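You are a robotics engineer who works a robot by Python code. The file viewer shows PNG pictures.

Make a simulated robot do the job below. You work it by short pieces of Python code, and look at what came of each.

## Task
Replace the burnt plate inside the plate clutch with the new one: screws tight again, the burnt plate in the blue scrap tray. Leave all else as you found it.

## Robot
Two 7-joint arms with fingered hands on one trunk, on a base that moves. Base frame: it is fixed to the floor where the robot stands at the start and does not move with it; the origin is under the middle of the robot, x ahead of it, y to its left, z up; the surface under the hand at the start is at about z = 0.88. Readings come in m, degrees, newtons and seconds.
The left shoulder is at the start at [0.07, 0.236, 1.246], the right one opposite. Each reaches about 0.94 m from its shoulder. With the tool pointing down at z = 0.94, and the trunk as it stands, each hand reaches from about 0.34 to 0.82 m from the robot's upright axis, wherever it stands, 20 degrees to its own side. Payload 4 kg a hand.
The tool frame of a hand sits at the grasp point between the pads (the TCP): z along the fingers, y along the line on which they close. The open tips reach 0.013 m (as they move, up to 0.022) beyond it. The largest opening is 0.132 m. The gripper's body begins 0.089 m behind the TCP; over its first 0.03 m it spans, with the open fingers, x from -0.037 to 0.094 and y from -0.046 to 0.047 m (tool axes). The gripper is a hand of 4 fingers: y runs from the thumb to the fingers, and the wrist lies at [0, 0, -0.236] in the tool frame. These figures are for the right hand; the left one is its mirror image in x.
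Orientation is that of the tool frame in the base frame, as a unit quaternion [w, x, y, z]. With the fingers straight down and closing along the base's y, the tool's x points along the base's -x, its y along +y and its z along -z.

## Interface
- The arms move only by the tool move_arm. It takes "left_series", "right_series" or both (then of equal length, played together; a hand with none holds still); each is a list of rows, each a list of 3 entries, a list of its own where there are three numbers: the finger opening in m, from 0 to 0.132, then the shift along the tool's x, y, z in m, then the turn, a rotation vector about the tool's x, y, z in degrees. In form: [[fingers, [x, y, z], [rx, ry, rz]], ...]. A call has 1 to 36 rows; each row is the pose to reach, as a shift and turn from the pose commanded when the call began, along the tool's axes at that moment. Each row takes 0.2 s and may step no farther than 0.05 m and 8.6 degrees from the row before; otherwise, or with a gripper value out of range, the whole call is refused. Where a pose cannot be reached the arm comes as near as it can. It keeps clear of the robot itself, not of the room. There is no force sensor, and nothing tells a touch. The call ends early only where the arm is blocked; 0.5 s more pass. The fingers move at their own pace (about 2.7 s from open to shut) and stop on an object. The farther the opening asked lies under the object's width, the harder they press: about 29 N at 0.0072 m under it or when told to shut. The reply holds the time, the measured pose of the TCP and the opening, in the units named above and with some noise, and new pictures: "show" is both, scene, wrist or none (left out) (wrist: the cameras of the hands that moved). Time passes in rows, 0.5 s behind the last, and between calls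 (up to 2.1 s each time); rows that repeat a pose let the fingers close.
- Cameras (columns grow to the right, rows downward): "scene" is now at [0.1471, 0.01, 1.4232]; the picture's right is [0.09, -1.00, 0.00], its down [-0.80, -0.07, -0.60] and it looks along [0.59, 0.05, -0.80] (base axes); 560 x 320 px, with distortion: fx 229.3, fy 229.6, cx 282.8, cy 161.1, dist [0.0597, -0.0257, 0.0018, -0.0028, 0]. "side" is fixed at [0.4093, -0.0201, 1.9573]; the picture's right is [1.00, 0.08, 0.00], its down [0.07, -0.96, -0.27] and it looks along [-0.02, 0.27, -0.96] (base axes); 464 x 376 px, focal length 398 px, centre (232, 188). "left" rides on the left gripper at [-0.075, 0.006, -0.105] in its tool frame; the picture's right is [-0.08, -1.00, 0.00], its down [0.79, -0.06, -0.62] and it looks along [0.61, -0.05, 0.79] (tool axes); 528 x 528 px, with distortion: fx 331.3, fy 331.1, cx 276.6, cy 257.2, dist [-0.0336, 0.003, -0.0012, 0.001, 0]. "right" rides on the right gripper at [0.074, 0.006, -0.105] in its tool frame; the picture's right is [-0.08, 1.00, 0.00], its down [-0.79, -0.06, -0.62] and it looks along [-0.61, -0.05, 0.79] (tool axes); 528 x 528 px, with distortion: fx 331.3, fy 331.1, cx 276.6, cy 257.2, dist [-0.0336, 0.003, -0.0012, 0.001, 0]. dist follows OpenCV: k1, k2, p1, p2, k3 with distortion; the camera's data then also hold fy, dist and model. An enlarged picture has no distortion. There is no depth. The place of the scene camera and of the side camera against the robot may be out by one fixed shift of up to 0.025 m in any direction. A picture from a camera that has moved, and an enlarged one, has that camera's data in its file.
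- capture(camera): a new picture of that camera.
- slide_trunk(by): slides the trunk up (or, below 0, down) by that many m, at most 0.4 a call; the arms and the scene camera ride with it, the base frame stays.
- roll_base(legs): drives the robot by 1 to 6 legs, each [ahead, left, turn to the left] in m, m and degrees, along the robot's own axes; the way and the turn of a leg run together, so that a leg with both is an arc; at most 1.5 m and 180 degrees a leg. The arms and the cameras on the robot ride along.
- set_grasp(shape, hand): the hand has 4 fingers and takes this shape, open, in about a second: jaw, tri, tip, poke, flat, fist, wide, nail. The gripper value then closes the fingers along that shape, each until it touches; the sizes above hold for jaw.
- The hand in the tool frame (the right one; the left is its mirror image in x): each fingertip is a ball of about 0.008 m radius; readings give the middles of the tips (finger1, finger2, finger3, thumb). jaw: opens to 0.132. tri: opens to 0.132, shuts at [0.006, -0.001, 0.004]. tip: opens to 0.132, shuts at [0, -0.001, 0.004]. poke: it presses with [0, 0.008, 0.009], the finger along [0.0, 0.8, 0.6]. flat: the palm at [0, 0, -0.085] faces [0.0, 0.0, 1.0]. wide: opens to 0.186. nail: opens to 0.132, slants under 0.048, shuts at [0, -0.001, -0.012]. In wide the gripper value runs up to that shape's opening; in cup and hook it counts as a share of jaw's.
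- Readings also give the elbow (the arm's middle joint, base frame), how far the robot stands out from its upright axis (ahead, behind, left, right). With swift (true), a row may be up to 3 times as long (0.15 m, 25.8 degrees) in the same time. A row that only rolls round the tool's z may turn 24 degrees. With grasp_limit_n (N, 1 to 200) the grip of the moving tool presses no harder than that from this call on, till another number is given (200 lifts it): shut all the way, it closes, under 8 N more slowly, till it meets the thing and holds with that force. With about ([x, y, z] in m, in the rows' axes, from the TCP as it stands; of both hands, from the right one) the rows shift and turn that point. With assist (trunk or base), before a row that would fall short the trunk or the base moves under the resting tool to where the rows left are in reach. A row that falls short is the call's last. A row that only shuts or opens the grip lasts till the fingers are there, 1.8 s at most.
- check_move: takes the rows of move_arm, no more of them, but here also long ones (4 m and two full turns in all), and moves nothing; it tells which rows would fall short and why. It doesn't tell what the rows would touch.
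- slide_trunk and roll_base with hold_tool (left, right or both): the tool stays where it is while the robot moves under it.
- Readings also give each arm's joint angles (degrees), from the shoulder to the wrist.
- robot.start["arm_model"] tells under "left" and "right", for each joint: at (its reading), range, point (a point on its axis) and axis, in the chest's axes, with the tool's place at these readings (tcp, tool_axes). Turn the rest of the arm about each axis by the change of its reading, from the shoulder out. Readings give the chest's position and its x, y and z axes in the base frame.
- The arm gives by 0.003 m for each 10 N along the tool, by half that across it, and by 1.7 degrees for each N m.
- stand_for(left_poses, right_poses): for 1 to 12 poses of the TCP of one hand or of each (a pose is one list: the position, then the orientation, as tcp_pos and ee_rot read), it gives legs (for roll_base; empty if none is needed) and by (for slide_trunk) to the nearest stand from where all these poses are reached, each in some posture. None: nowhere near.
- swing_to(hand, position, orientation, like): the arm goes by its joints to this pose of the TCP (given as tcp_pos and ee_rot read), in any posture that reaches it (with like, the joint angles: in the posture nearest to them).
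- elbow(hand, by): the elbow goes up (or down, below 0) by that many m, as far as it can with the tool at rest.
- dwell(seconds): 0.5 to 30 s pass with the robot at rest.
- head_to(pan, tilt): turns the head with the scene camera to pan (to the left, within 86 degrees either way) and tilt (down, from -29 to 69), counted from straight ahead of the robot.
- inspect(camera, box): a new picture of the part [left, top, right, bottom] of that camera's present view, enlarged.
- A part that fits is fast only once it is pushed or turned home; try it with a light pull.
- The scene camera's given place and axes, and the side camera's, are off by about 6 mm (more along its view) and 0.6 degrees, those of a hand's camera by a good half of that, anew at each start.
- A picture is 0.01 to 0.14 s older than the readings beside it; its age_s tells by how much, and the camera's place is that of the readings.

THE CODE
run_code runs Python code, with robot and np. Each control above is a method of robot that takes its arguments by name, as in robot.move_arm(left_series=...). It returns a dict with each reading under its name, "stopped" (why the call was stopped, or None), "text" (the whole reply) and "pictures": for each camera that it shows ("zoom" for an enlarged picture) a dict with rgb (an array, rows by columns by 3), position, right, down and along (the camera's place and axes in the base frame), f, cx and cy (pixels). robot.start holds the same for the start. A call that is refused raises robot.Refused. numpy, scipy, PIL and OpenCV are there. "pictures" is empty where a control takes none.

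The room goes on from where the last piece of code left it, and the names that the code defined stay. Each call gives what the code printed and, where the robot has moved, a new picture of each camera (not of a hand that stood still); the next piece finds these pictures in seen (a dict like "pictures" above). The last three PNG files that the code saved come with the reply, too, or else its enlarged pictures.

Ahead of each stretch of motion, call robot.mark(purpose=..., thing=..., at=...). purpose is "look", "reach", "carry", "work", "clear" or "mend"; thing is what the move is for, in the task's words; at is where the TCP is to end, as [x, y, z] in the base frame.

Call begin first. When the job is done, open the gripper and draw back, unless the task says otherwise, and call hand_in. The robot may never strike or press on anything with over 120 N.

Request:
begin()

```text
The code runs in /workdir/runs/start0.
time_s: 0.0
left_tcp_pos: [0.4997, 0.4049, 1.2068]
left_ee_rot: [0.0, 0.0, 1.0, -0.001]
left_finger_gap: 0.1319
left_shape: jaw
left_fingertips: [[-0.0235, 0.0739, 0.0054], [0.0007, 0.0745, 0.0056], [0.0224, 0.0742, 0.005], [0.0004, -0.0765, 0.0035]]
left_joint angles: [-18.4, 146.4, 19.5, 93.0, -74.6, 51.4, -149.7]
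left_elbow: [0.1921, 0.4196, 1.5165]
right_tcp_pos: [0.5533, -0.0834, 1.1321]
right_ee_rot: [0.0, 0.0, 1.0, 0.001]
right_finger_gap: 0.1318
right_shape: jaw
right_fingertips: [[0.0226, 0.0737, 0.0052], [-0.0001, 0.074, 0.0046], [-0.0227, 0.074, 0.0054], [0.0002, -0.0756, 0.0034]]
right_joint angles: [126.5, 15.7, -110.6, 85.6, -83.7, 35.4, 65.5]
right_elbow: [0.3526, -0.3005, 1.4397]
trunk travel left (down, up): [-0.725, 0.215]
robot x, y, heading: [0.0016, -0.0006, 0.1]
stands out: [0.606, 0.288, 0.5, 0.377]
chest position: [0.0045, 0.0019, 1.2456]
chest axes: [[1.0, 0.0, -0.0035], [0.0, 1.0, -0.001], [0.0035, 0.001, 1.0]]
head pan, tilt: [5.3, 53.1]
at 0 s; pictures: scene, right, left, side
```

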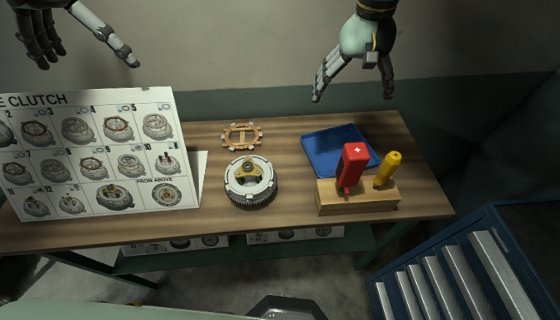

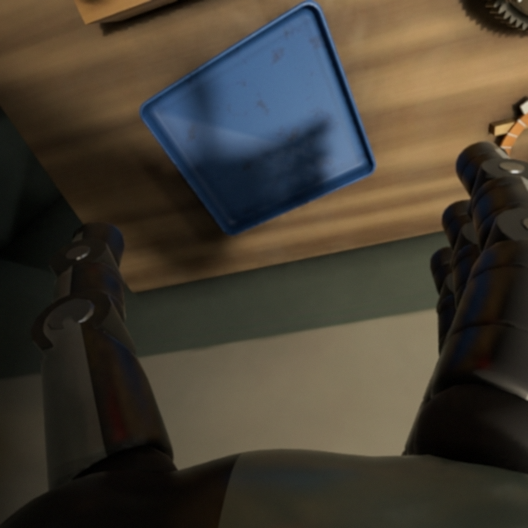

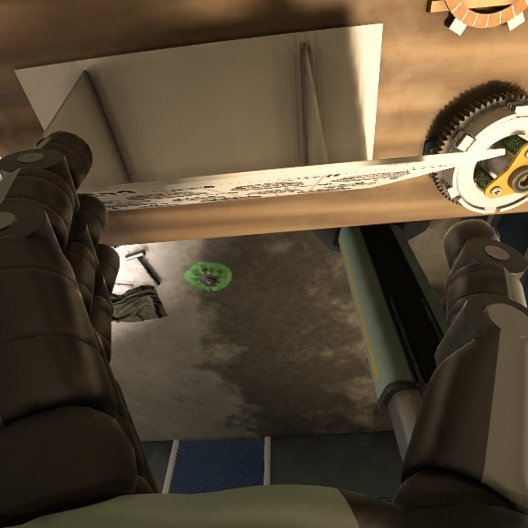

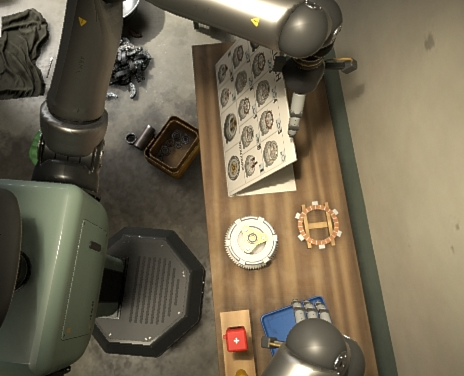

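```python
from PIL import Image
import cv2
def sv(p,name,scale=1):
    im=Image.fromarray(p['rgb'])
    if scale!=1: im=im.resize((int(im.width*scale),int(im.height*scale)),Image.LANCZOS)
    im.save(name)
def zoom(cam,box,name=None):
    r=robot.inspect(camera=cam,box=box)
    p=r['pictures']['zoom']
    if name: sv(p,name)
    return p
print(robot.start.keys())
p=zoom('scene',[0,80,210,230],'a.png'); print({k:v for k,v in p.items() if k!='rgb'},p['rgb'].shape)
p=zoom('scene',[205,115,295,215],'b.png')
p=zoom('scene',[295,115,415,225],'c.png')
```

```text
dict_keys(['stopped', 'text', 'time_s', 'left_tcp_pos', 'left_ee_rot', 'left_finger_gap', 'left_shape', 'left_fingertips', 'left_joint angles', 'left_elbow', 'right_tcp_pos', 'right_ee_rot', 'right_finger_gap', 'right_shape', 'right_fingertips', 'right_joint angles', 'right_elbow', 'trunk travel left (down, up)', 'robot x, y, heading', 'stands out', 'chest position', 'chest axes', 'head pan, tilt', 'pictures', 'arm_model'])
{'position': array([0.1471, 0.01  , 1.4232]), 'right': array([ 9.270e-02, -9.957e-01,  7.000e-04]), 'down': array([-0.7985, -0.0748, -0.5973]), 'along': array([ 0.5948,  0.0549, -0.802 ]), 'f': 493.4, 'cx': 609.3, 'cy': 172.1, 'age_s': 0.142} (318, 560, 3)
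at 0 s; pictures: a.png, b.png, c.png
```

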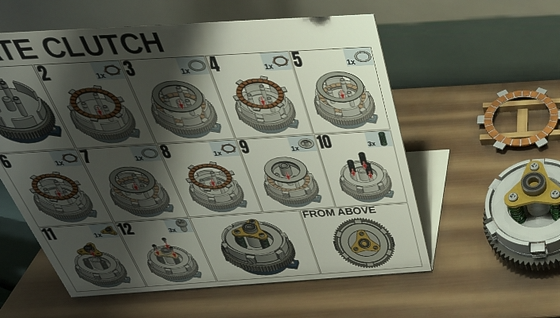

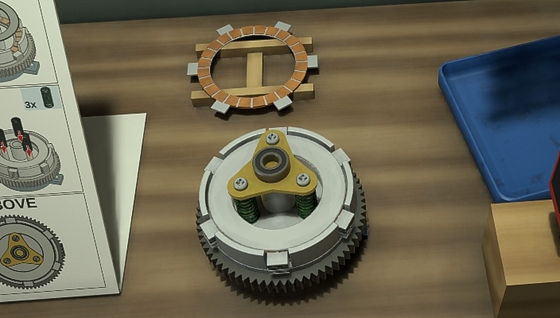

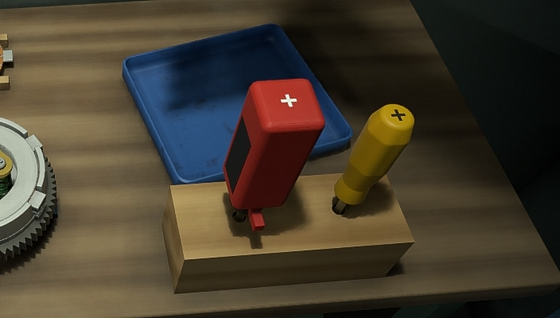

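```python
p=zoom('scene',[0,100,90,150]);sv(p,'a.png',2)
p=zoom('scene',[85,95,180,150]);sv(p,'b.png',2)
p=zoom('scene',[0,140,95,190]);sv(p,'c.png',2)
```

```text
at 0 s; pictures: a.png, b.png, c.png
```

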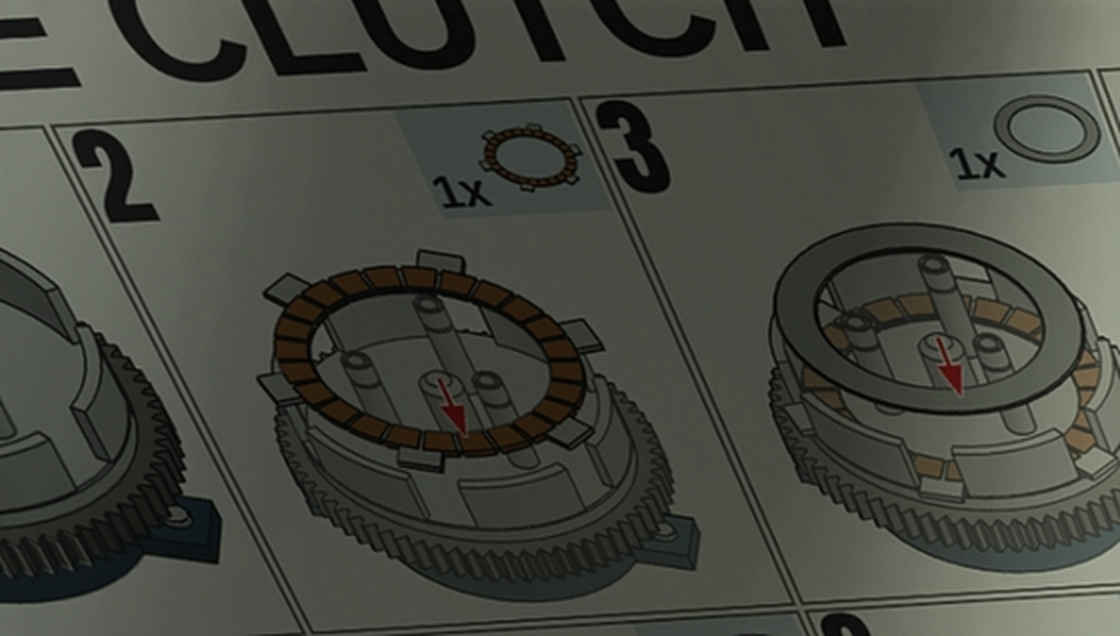

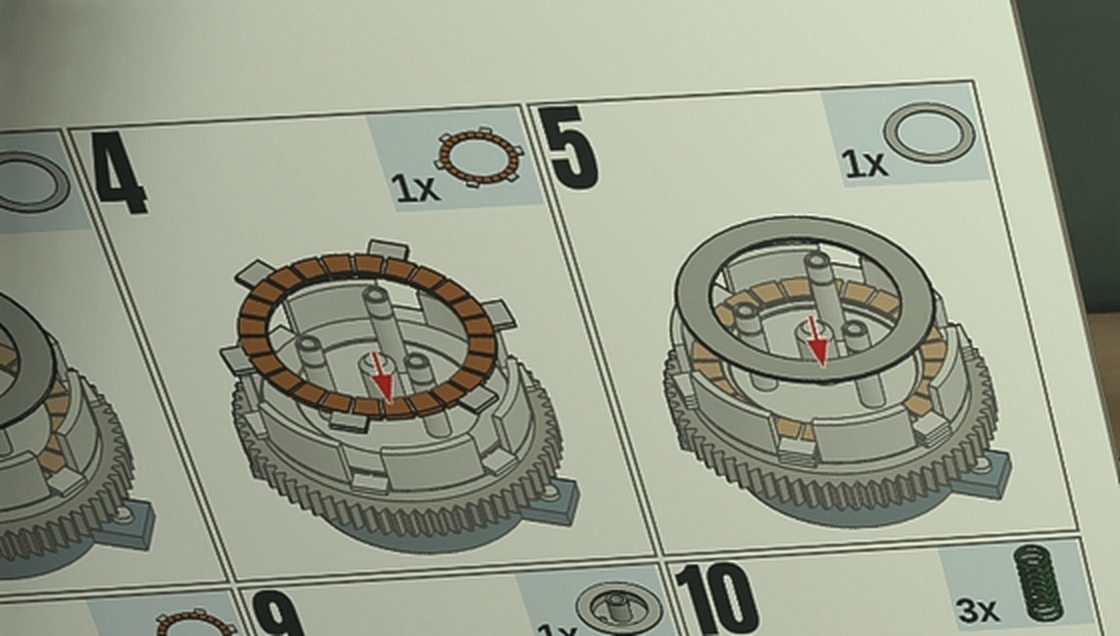

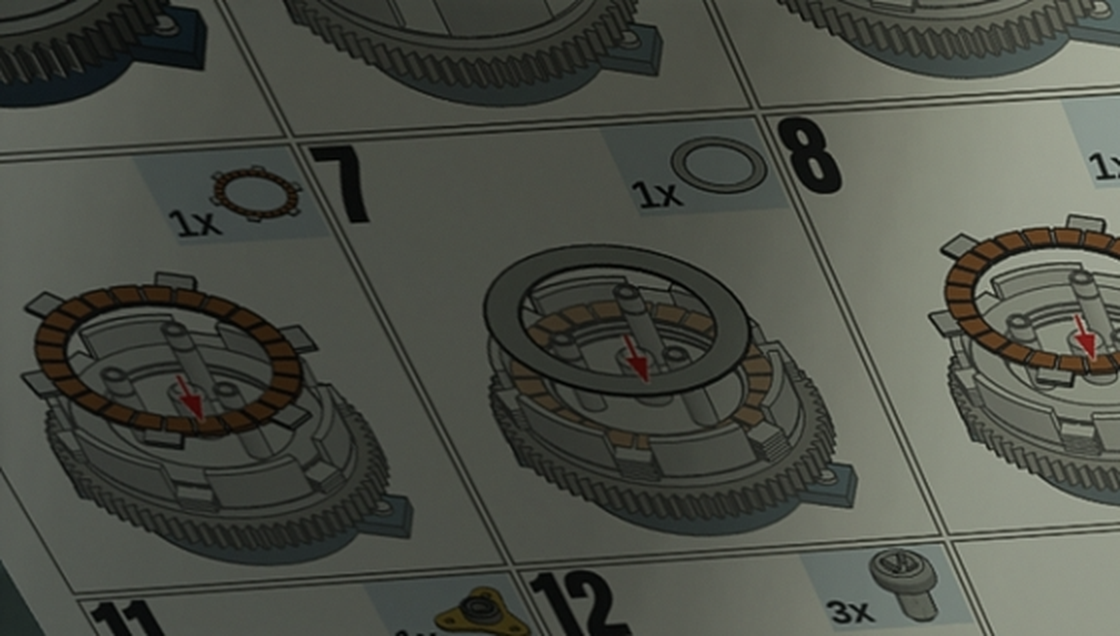

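```python
p=zoom('scene',[90,135,185,185]);sv(p,'a.png',2)
p=zoom('scene',[10,178,100,225]);sv(p,'b.png',2)
p=zoom('scene',[90,170,195,220]);sv(p,'c.png',2)
```

```text
at 0 s; pictures: a.png, b.png, c.png
```

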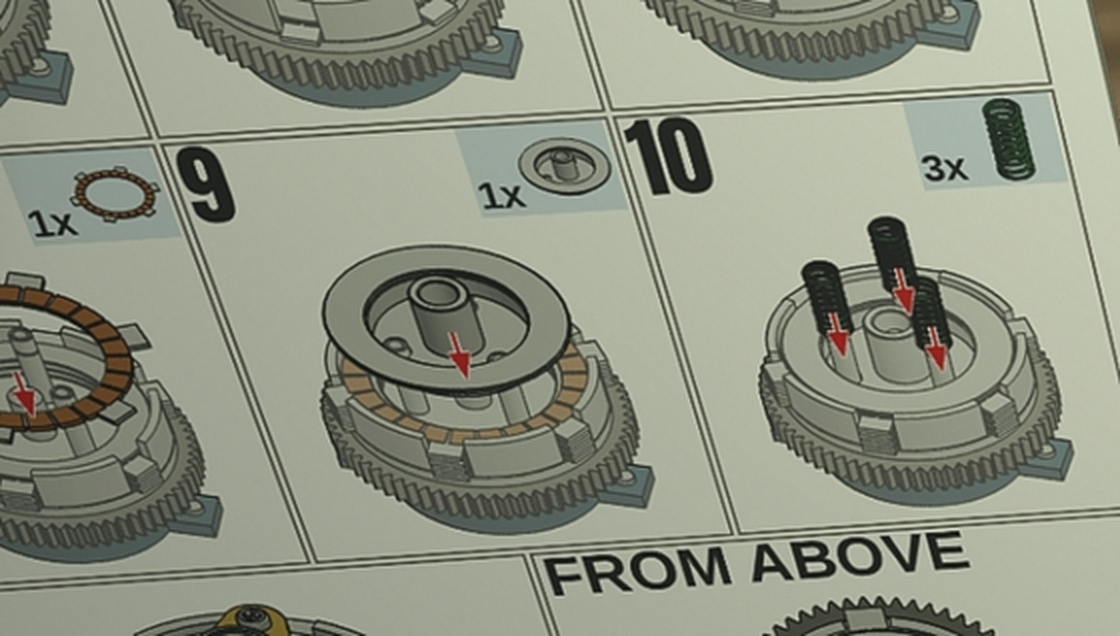

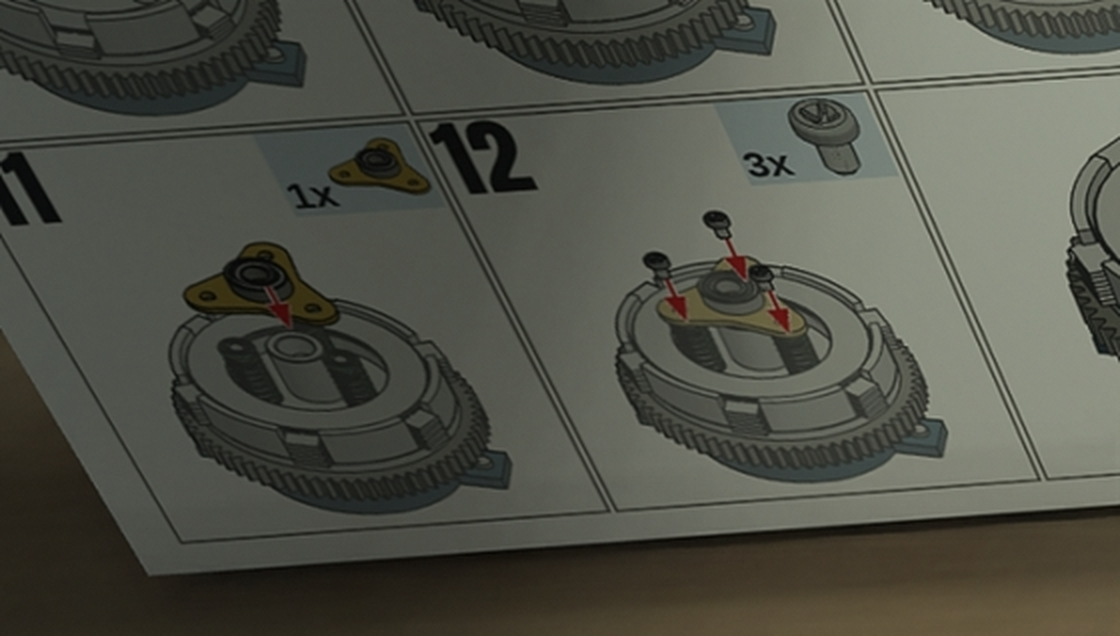

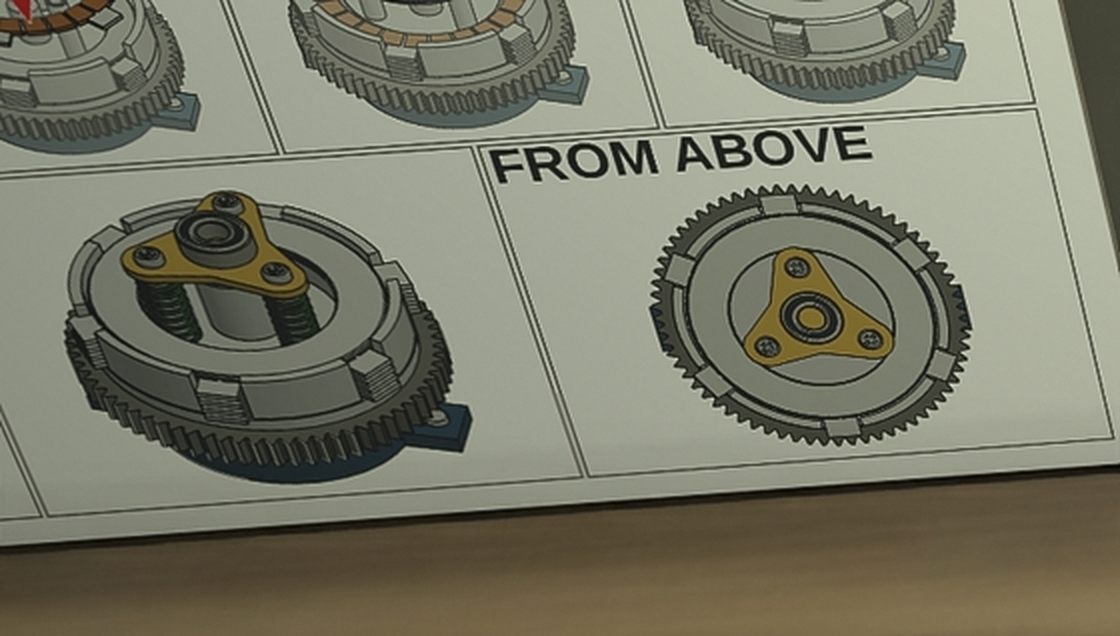

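```python
P={}
P['sc_cl']=p=zoom('scene',[215,150,285,212]);sv(p,'a.png',2)
P['si_cl']=p=zoom('side',[215,205,290,280]);sv(p,'b.png',2)
P['le_cl']=p=zoom('left',[410,90,528,220]);sv(p,'c.png',2)
for k,p in P.items(): print(k,{k:v for k,v in p.items() if k!='rgb'},p['rgb'].shape)
```

```text
sc_cl {'position': array([0.1471, 0.01  , 1.4232]), 'right': array([ 9.270e-02, -9.957e-01,  7.000e-04]), 'down': array([-0.7985, -0.0748, -0.5973]), 'along': array([ 0.5948,  0.0549, -0.802 ]), 'f': 1182.4, 'cx': 447.7, 'cy': 57.2, 'age_s': 0.142} (318, 560, 3)
si_cl {'position': array([ 0.4093, -0.0201,  1.9573]), 'right': array([0.9971, 0.0755, 0.    ]), 'down': array([ 0.0727, -0.9602, -0.2697]), 'along': array([-0.0204,  0.2689, -0.9629]), 'f': 1997.3, 'cx': 129.2, 'cy': -85.2, 'age_s': 0.122} (376, 464, 3)
le_cl {'position': array([0.5746, 0.409 , 1.3112]), 'right': array([ 7.80e-02, -9.97e-01, -2.00e-04]), 'down': array([-0.7834, -0.0613,  0.6184]), 'along': array([-0.6165, -0.0482, -0.7859]), 'f': 1307.2, 'cx': -508.1, 'cy': 675.1, 'age_s': 0.121} (528, 528, 3)
at 0 s; pictures: a.png, b.png, c.png
```

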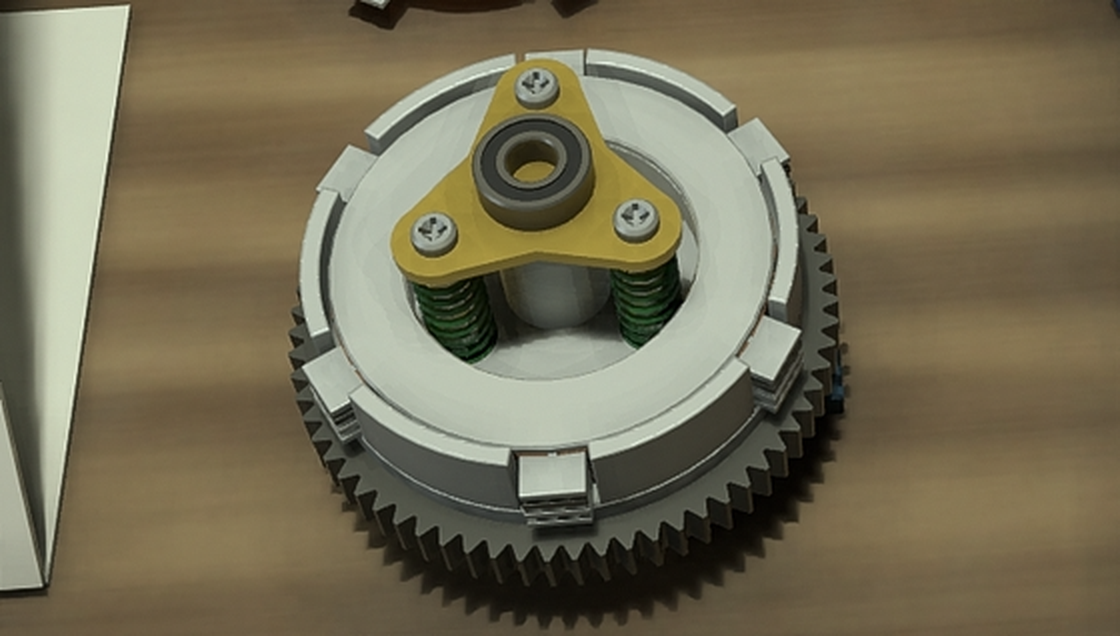

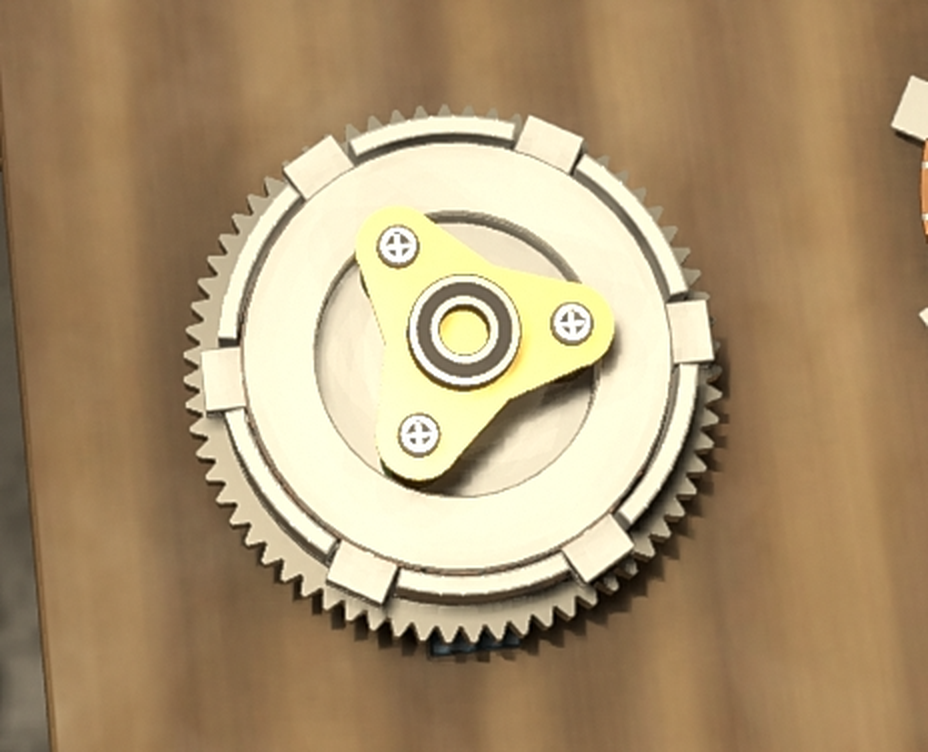

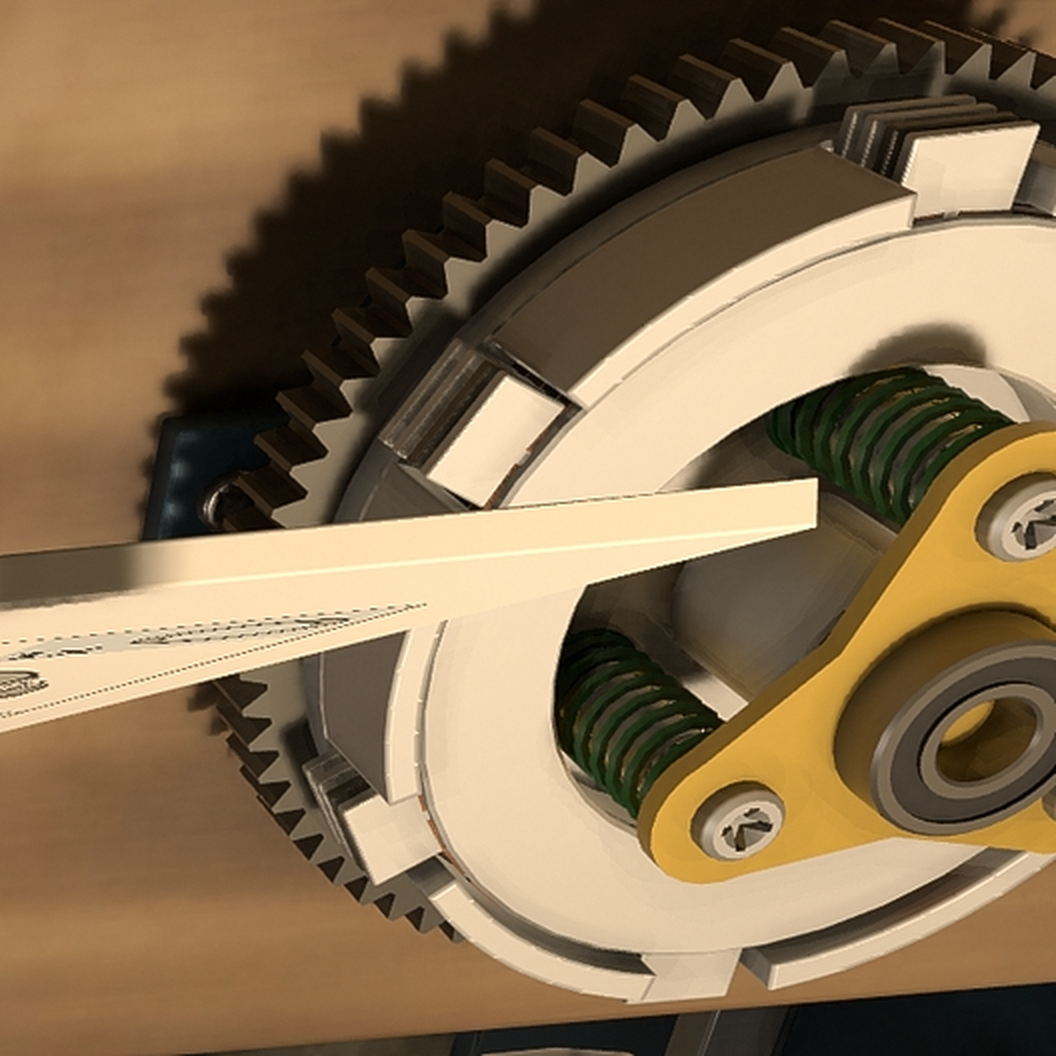

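```python
P['sc_dr']=p=zoom('scene',[320,135,410,215]);sv(p,'a.png',2)
P['si_dr']=p=zoom('side',[205,300,285,376]);sv(p,'b.png',2)
P['si_np']=p=zoom('side',[280,188,355,263]);sv(p,'c.png',2)
for k,p in P.items(): print(k,{k:v for k,v in p.items() if k!='rgb'},p['rgb'].shape)
print(robot.start['arm_model'])
```

```text
sc_cl {'position': array([0.1471, 0.01  , 1.4232]), 'right': array([ 9.270e-02, -9.957e-01,  7.000e-04]), 'down': array([-0.7985, -0.0748, -0.5973]), 'along': array([ 0.5948,  0.0549, -0.802 ]), 'f': 1182.4, 'cx': 447.7, 'cy': 57.2, 'age_s': 0.142} (318, 560, 3)
si_cl {'position': array([ 0.4093, -0.0201,  1.9573]), 'right': array([0.9971, 0.0755, 0.    ]), 'down': array([ 0.0727, -0.9602, -0.2697]), 'along': array([-0.0204,  0.2689, -0.9629]), 'f': 1997.3, 'cx': 129.2, 'cy': -85.2, 'age_s': 0.122} (376, 464, 3)
le_cl {'position': array([0.5746, 0.409 , 1.3112]), 'right': array([ 7.80e-02, -9.97e-01, -2.00e-04]), 'down': array([-0.7834, -0.0613,  0.6184]), 'along': array([-0.6165, -0.0482, -0.7859]), 'f': 1307.2, 'cx': -508.1, 'cy': 675.1, 'age_s': 0.121} (528, 528, 3)
sc_dr {'position': array([0.1471, 0.01  , 1.4232]), 'right': array([ 9.270e-02, -9.957e-01,  7.000e-04]), 'down': array([-0.7985, -0.0748, -0.5973]), 'along': array([ 0.5948,  0.0549, -0.802 ]), 'f': 916.1, 'cx': -45.5, 'cy': 104.0, 'age_s': 0.142} (318, 560, 3)
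si_dr {'position': array([ 0.4093, -0.0201,  1.9573]), 'right': array([0.9971, 0.0755, 0.    ]), 'down': array([ 0.0727, -0.9602, -0.2697]), 'along': array([-0.0204,  0.2689, -0.9629]), 'f': 1971.0, 'cx': 167.7, 'cy': -554.1, 'age_s': 0.122} (376, 464, 3)
si_np {'position': array([ 0.4093, -0.0201,  1.9573]), 'right': array([0.9971, 0.0755, 0.    ]), 'down': array([ 0.0727, -0.9602, -0.2697]), 'along': array([-0.0204,  0.2689, -0.9629]), 'f': 1997.3, 'cx': -196.6, 'cy': 0.0, 'age_s': 0.122} (376, 464, 3)
{'left': {'at': [-18.39, 146.37, 19.48, 93.0, -74.6, 51.44, -149.75], 'range': [[-66.0, 170.0], [-23.0, 147.0], [-147.0, 147.0], [2.0, 144.0], [-84.0, 84.0], [-115.0, 115.0], [-172.0, 172.0]], 'point': [[0.0656, 0.161, 0.0007], [0.0656, 0.2343, 0.0007], [0.0927, 0.2919, 0.0832], [0.1858, 0.4176, 0.272], [0.4585, 0.3488, 0.2516], [0.4897, 0.4018, 0.203], [0.49, 0.4019, 0.148]], 'axis': [[0.0, -1.0, -0.001], [0.95, 0.0003, -0.3122], [-0.2599, -0.553, -0.7916], [0.1538, 0.7856, -0.5993], [-0.3094, -0.5377, -0.7843], [-0.8639, 0.5037, -0.0045], [-0.0058, -0.001, 1.0]], 'slides': [False, False, False, False, False, False, False], 'tcp': [0.4911, 0.4021, -0.0334], 'tool_axes': [[-1.0, -0.0001, -0.0058], [-0.0001, 1.0, 0.001], [0.0058, 0.001, -1.0]]}, 'right': {'at': [126.48, 15.69, -110.6, 85.59, -83.7, 35.37, 65.49], 'range': [[-66.0, 170.0], [-23.0, 147.0], [-147.0, 147.0], [2.0, 144.0], [-84.0, 84.0], [-115.0, 115.0], [-172.0, 172.0]], 'point': [[0.0656, -0.1635, 0.0003], [0.0656, -0.2368, 0.0003], [0.1461, -0.265, 0.0602], [0.3468, -0.3026, 0.1959], [0.502, -0.0673, 0.1902], [0.5437, -0.0861, 0.1264], [0.5441, -0.086, 0.0714]], 'axis': [[0.0, -1.0, -0.001], [0.5973, 0.0008, -0.802], [0.7721, -0.271, 0.5748], [-0.4828, 0.3379, 0.8079], [0.7381, -0.3394, 0.5831], [0.4154, 0.9096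, 0.0037], [0.0064, 0.0012, -1.0]], 'slides': [False, False, False, False, False, False, False], 'tcp': [0.5452, -0.0858, -0.1099], 'tool_axes': [[-1.0, 0.0005, -0.0064], [0.0005, 1.0, 0.0012], [0.0064, 0.0012, -1.0]]}}
at 0 s; pictures: a.png, b.png, c.png
```

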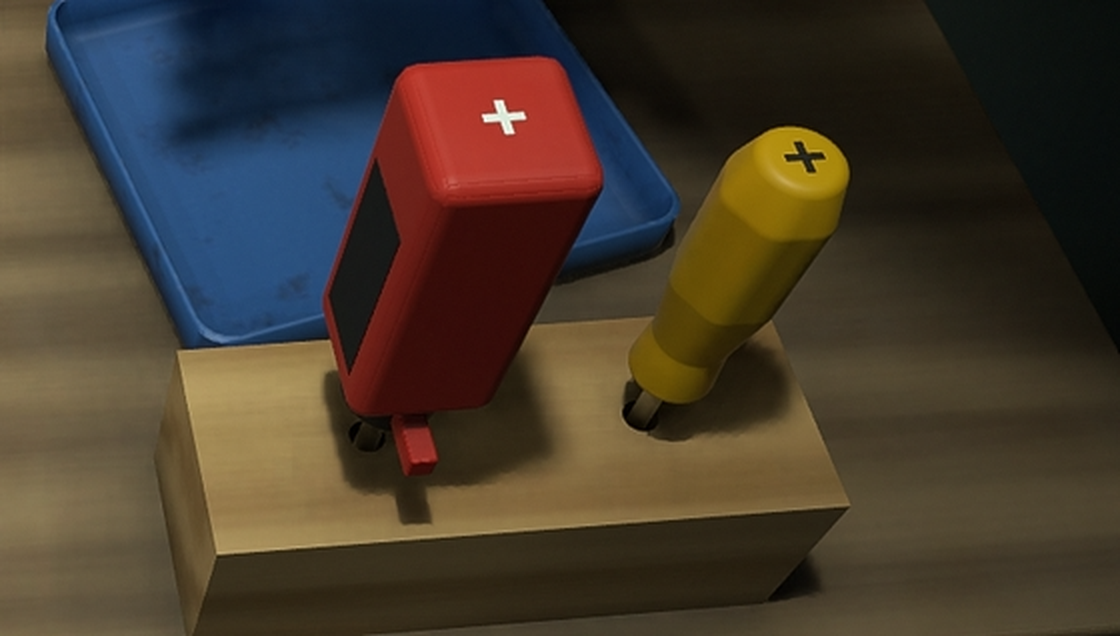

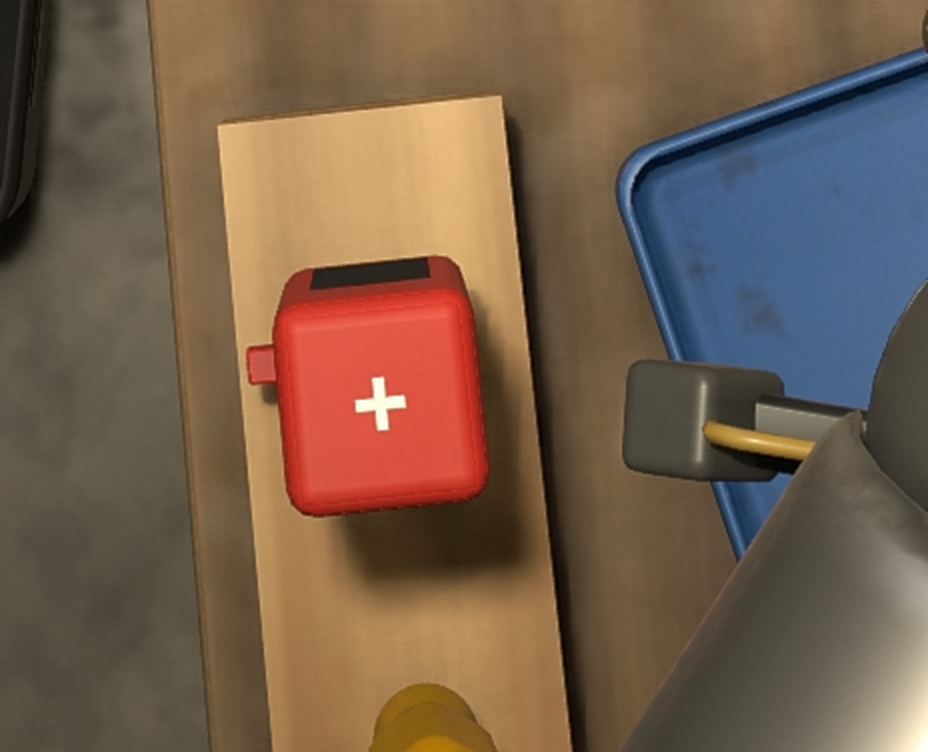

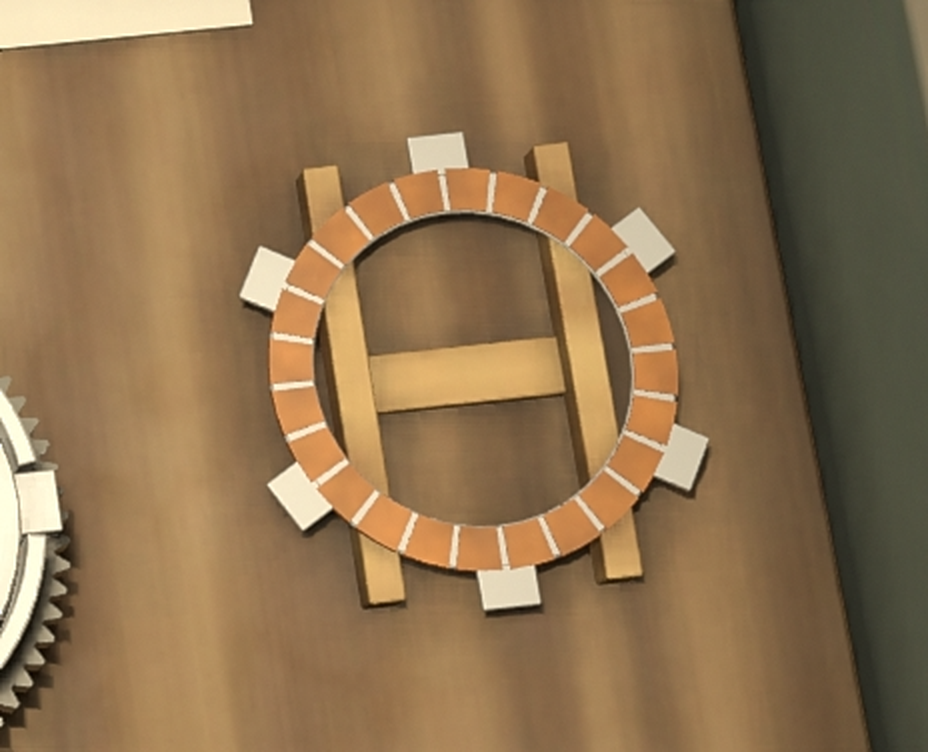

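```python
p=zoom('scene',[115,220,240,270]);sv(p,'a.png',2)
p=zoom('scene',[235,210,355,260]);sv(p,'b.png',2)
p=zoom('scene',[325,165,375,205]);sv(p,'c.png',2)
```

```text
at 0 s; pictures: a.png, b.png, c.png
```

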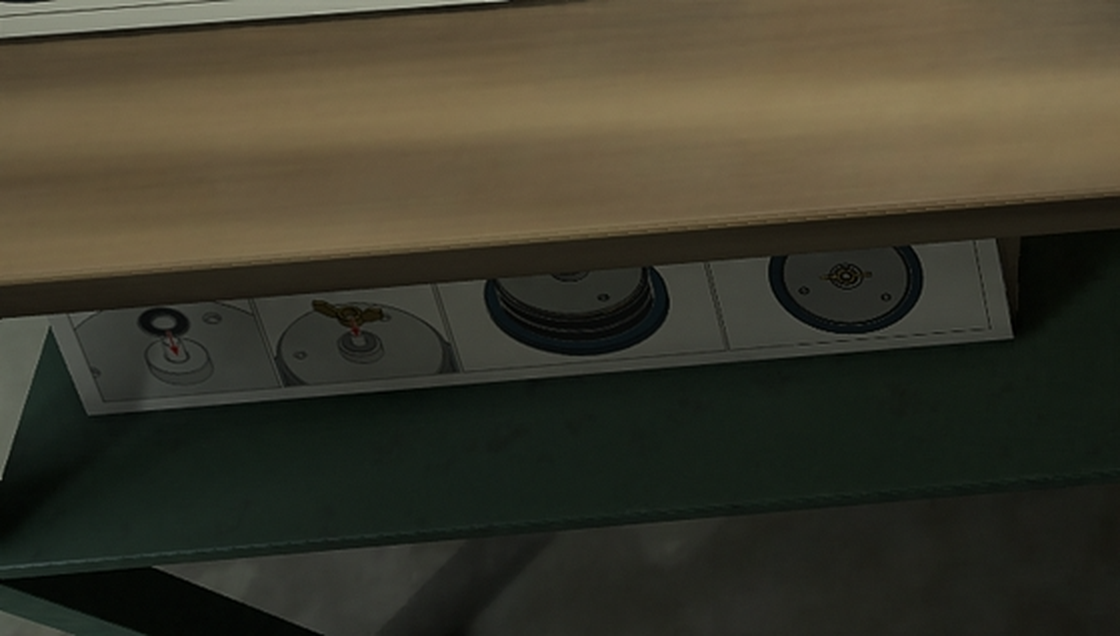

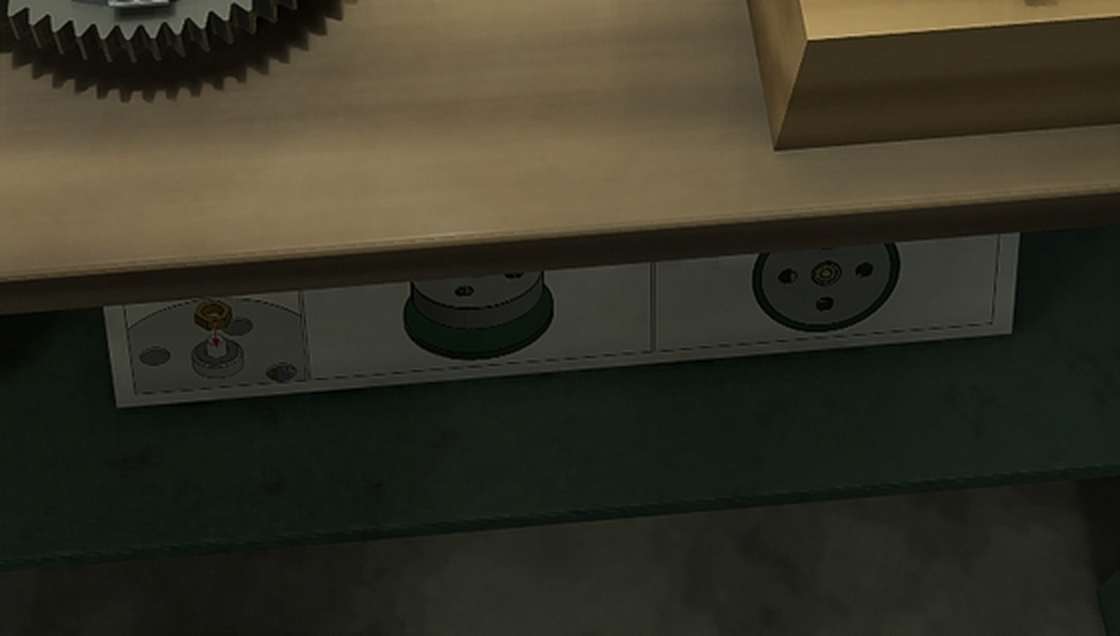

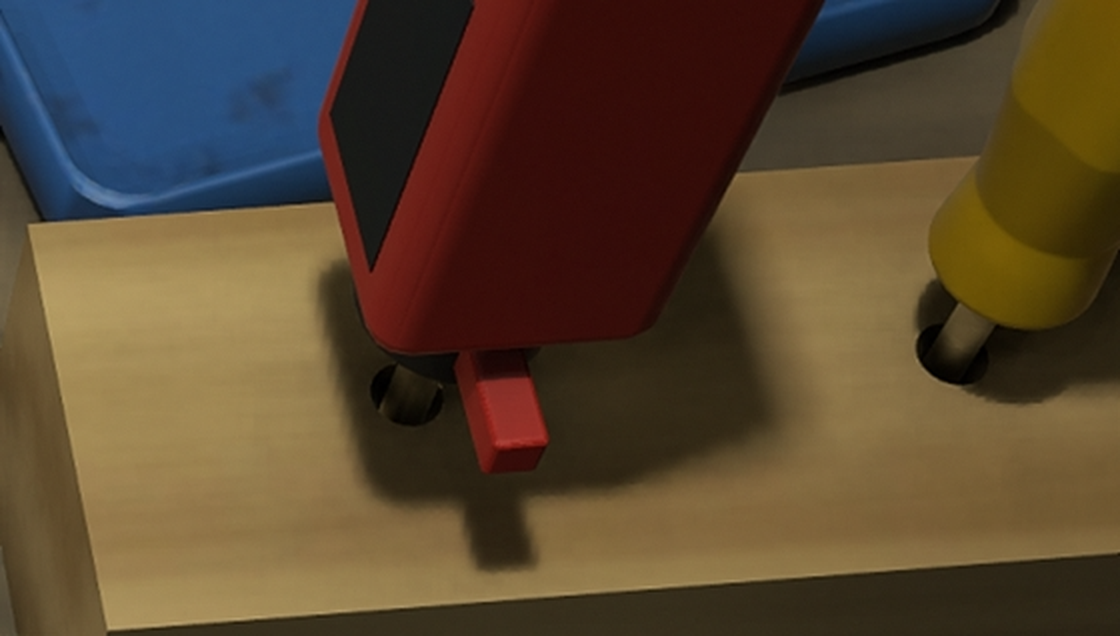

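```python
from scipy.spatial.transform import Rotation as Rot
from scipy.optimize import least_squares
np.set_printoptions(precision=4,suppress=True,linewidth=150)
def ray(p,u,v,s=1):
    # u,v in picture scaled by s (pixel-centre convention)
    u=(u+0.5)/s-0.5; v=(v+0.5)/s-0.5
    d=p['along']+p['right']*(u-p['cx'])/p['f']+p['down']*(v-p['cy'])/p['f']
    return np.array(p['position']),d/np.linalg.norm(d)
def tri(rays):
    A=np.zeros((3,3));b=np.zeros(3)
    for o,d in rays:
        M=np.eye(3)-np.outer(d,d);A+=M;b+=M@o
    x=np.linalg.solve(A,b)
    return x,np.array([np.linalg.norm((np.eye(3)-np.outer(d,d))@(x-o)) for o,d in rays])
def onz(r,z):
    o,d=r; return o+d*(z-o[2])/d[2]
def proj(p,X,s=1):
    X=np.asarray(X)-p['position']
    z=X@p['along']
    return np.stack([(p['cx']+p['f']*(X@p['right'])/z+0.5)*s-0.5,(p['cy']+p['f']*(X@p['down'])/z+0.5)*s-0.5],-1)
print('far',tri([ray(P['sc_cl'],536,83,2),ray(P['si_cl'],572,323,2),ray(P['le_cl'],1040,522,2)]))
print('left',tri([ray(P['sc_cl'],433,229,2),ray(P['si_cl'],397,246,2),ray(P['le_cl'],748,826,2)]))
print('far',tri([ray(P['sc_cl'],536,83,2),ray(P['si_cl'],572,323,2)]))
print('left',tri([ray(P['sc_cl'],433,229,2),ray(P['si_cl'],397,246,2)]))
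print('right',tri([ray(P['sc_cl'],636,215,2),ray(P['si_cl'],418,435,2)]))
print('left sc-le',tri([ray(P['sc_cl'],433,229,2),ray(P['le_cl'],748,826,2)]))
print('left si-le',tri([ray(P['si_cl'],397,246,2),ray(P['le_cl'],748,826,2)]))
print('red top',tri([ray(P['sc_dr'],503,117,2),ray(P['si_dr'],380,403,2)]))
print('block',tri([ray(P['sc_dr'],216,554,2),ray(P['si_dr'],218,126,2)]),tri([ray(P['sc_dr'],178,351,2),ray(P['si_dr'],502,96,2)]))
p=zoom('scene',[240,192,262,208]);sv(p,'a.png',2);print(p['f'])
p=zoom('left',[480,90,528,125]);sv(p,'b.png',2);print(p['f'])
p=zoom('left',[435,120,483,160]);sv(p,'c.png',2);print(p['f'])
```

```text
far (array([0.4741, 0.1309, 0.9796]), array([0.0059, 0.0025, 0.0046]))
left (array([0.4302, 0.1469, 0.98  ]), array([0.0068, 0.0022, 0.0054]))
far (array([0.4751, 0.129 , 0.9826]), array([0.0038, 0.0038]))
left (array([0.4313, 0.1443, 0.9838]), array([0.0041, 0.0041]))
right (array([0.439 , 0.099 , 0.9845]), array([0.0035, 0.0035]))
left sc-le (array([0.4297, 0.1453, 0.9792]), array([0.006, 0.006]))
left si-le (array([0.4286, 0.1501, 0.9798]), array([0.0023, 0.0023]))
red top (array([ 0.4241, -0.0994,  1.1016]), array([0.0005, 0.0005]))
block (array([ 0.3828, -0.0535,  0.9547]), array([0.001, 0.001])) (array([ 0.4512, -0.0421,  0.9513]), array([0.0017, 0.0017]))
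3627.8
3434.9
3508.5
at 0 s; pictures: a.png, b.png, c.png
```

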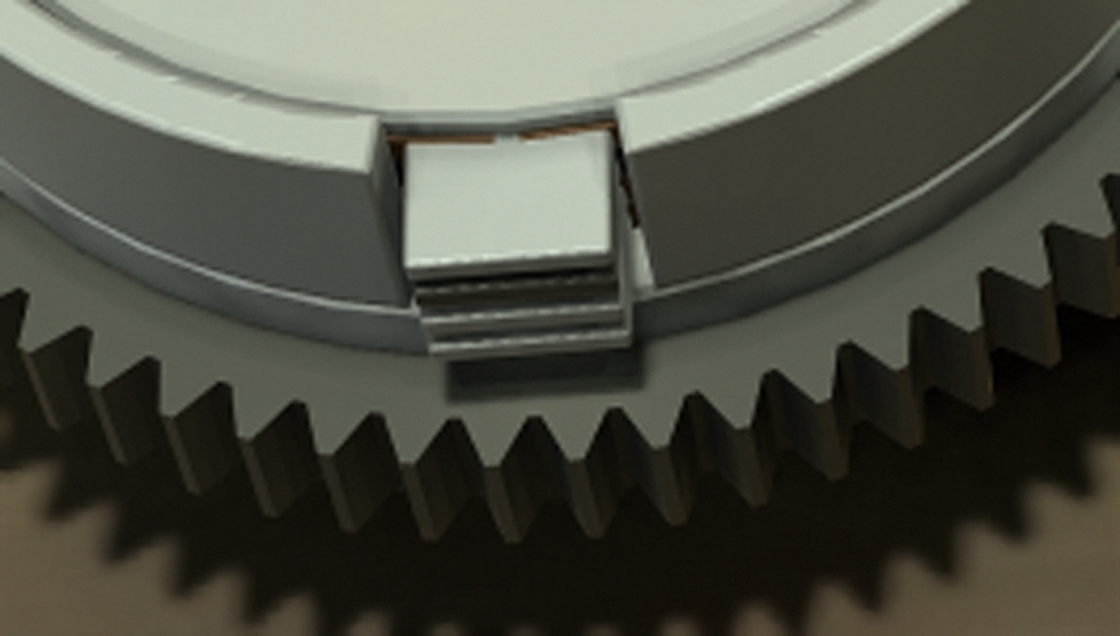

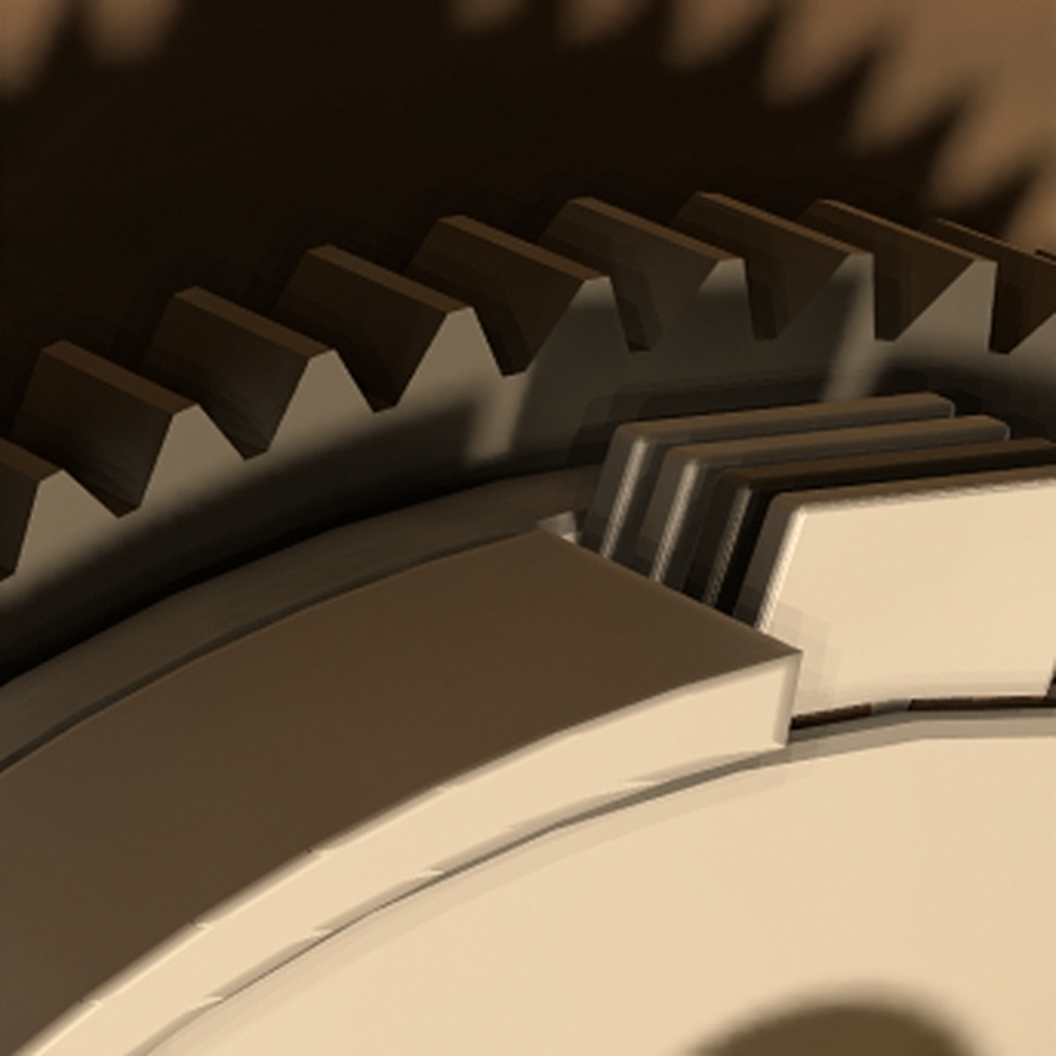

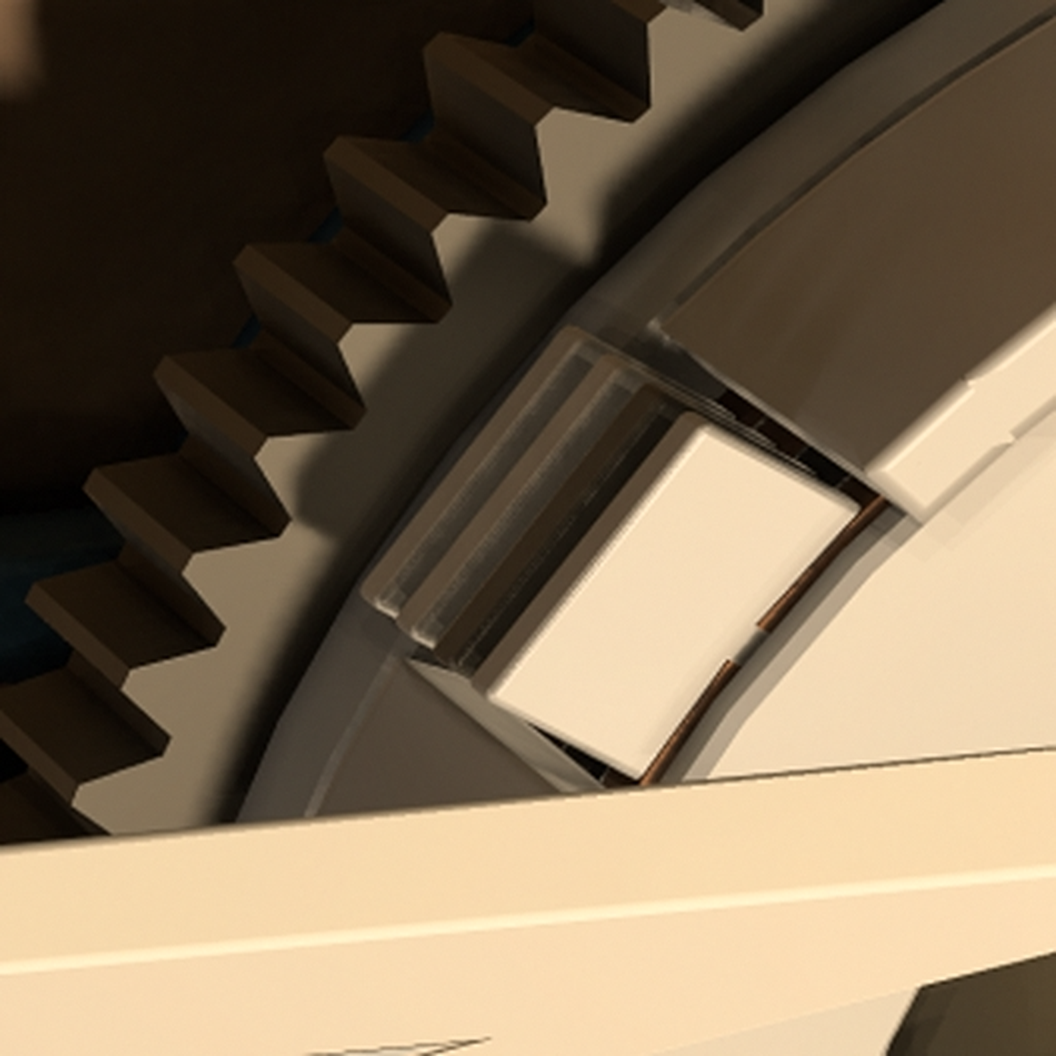

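```python
P['sc_rh']=p=zoom('scene',[295,0,415,110]);sv(p,'a.png',2)
P['sc_lh']=p=zoom('scene',[0,0,160,85]);sv(p,'b.png',2)
P['si_all']=p=zoom('side',[190,160,400,376]);sv(p,'c.png',2)
print(robot.start['pictures']['right'].keys())
print({k:v for k,v in robot.start['pictures']['right'].items() if k!='rgb'})
```

```text
dict_keys(['position', 'right', 'down', 'along', 'f', 'cx', 'cy', 'fy', 'dist', 'model', 'age_s', 'rgb'])
{'position': array([ 0.478 , -0.0777,  1.235 ]), 'right': array([0.0775, 0.997 , 0.    ]), 'down': array([ 0.7851, -0.0611,  0.6164]), 'along': array([ 0.6145, -0.0478, -0.7875]), 'f': 331.3, 'cx': 276.6, 'cy': 257.2, 'fy': 331.1, 'dist': array([-0.0336,  0.003 , -0.0012,  0.001 ,  0.    ]), 'model': 'radial', 'age_s': 0.12}
at 0 s; pictures: a.png, b.png, c.png
```

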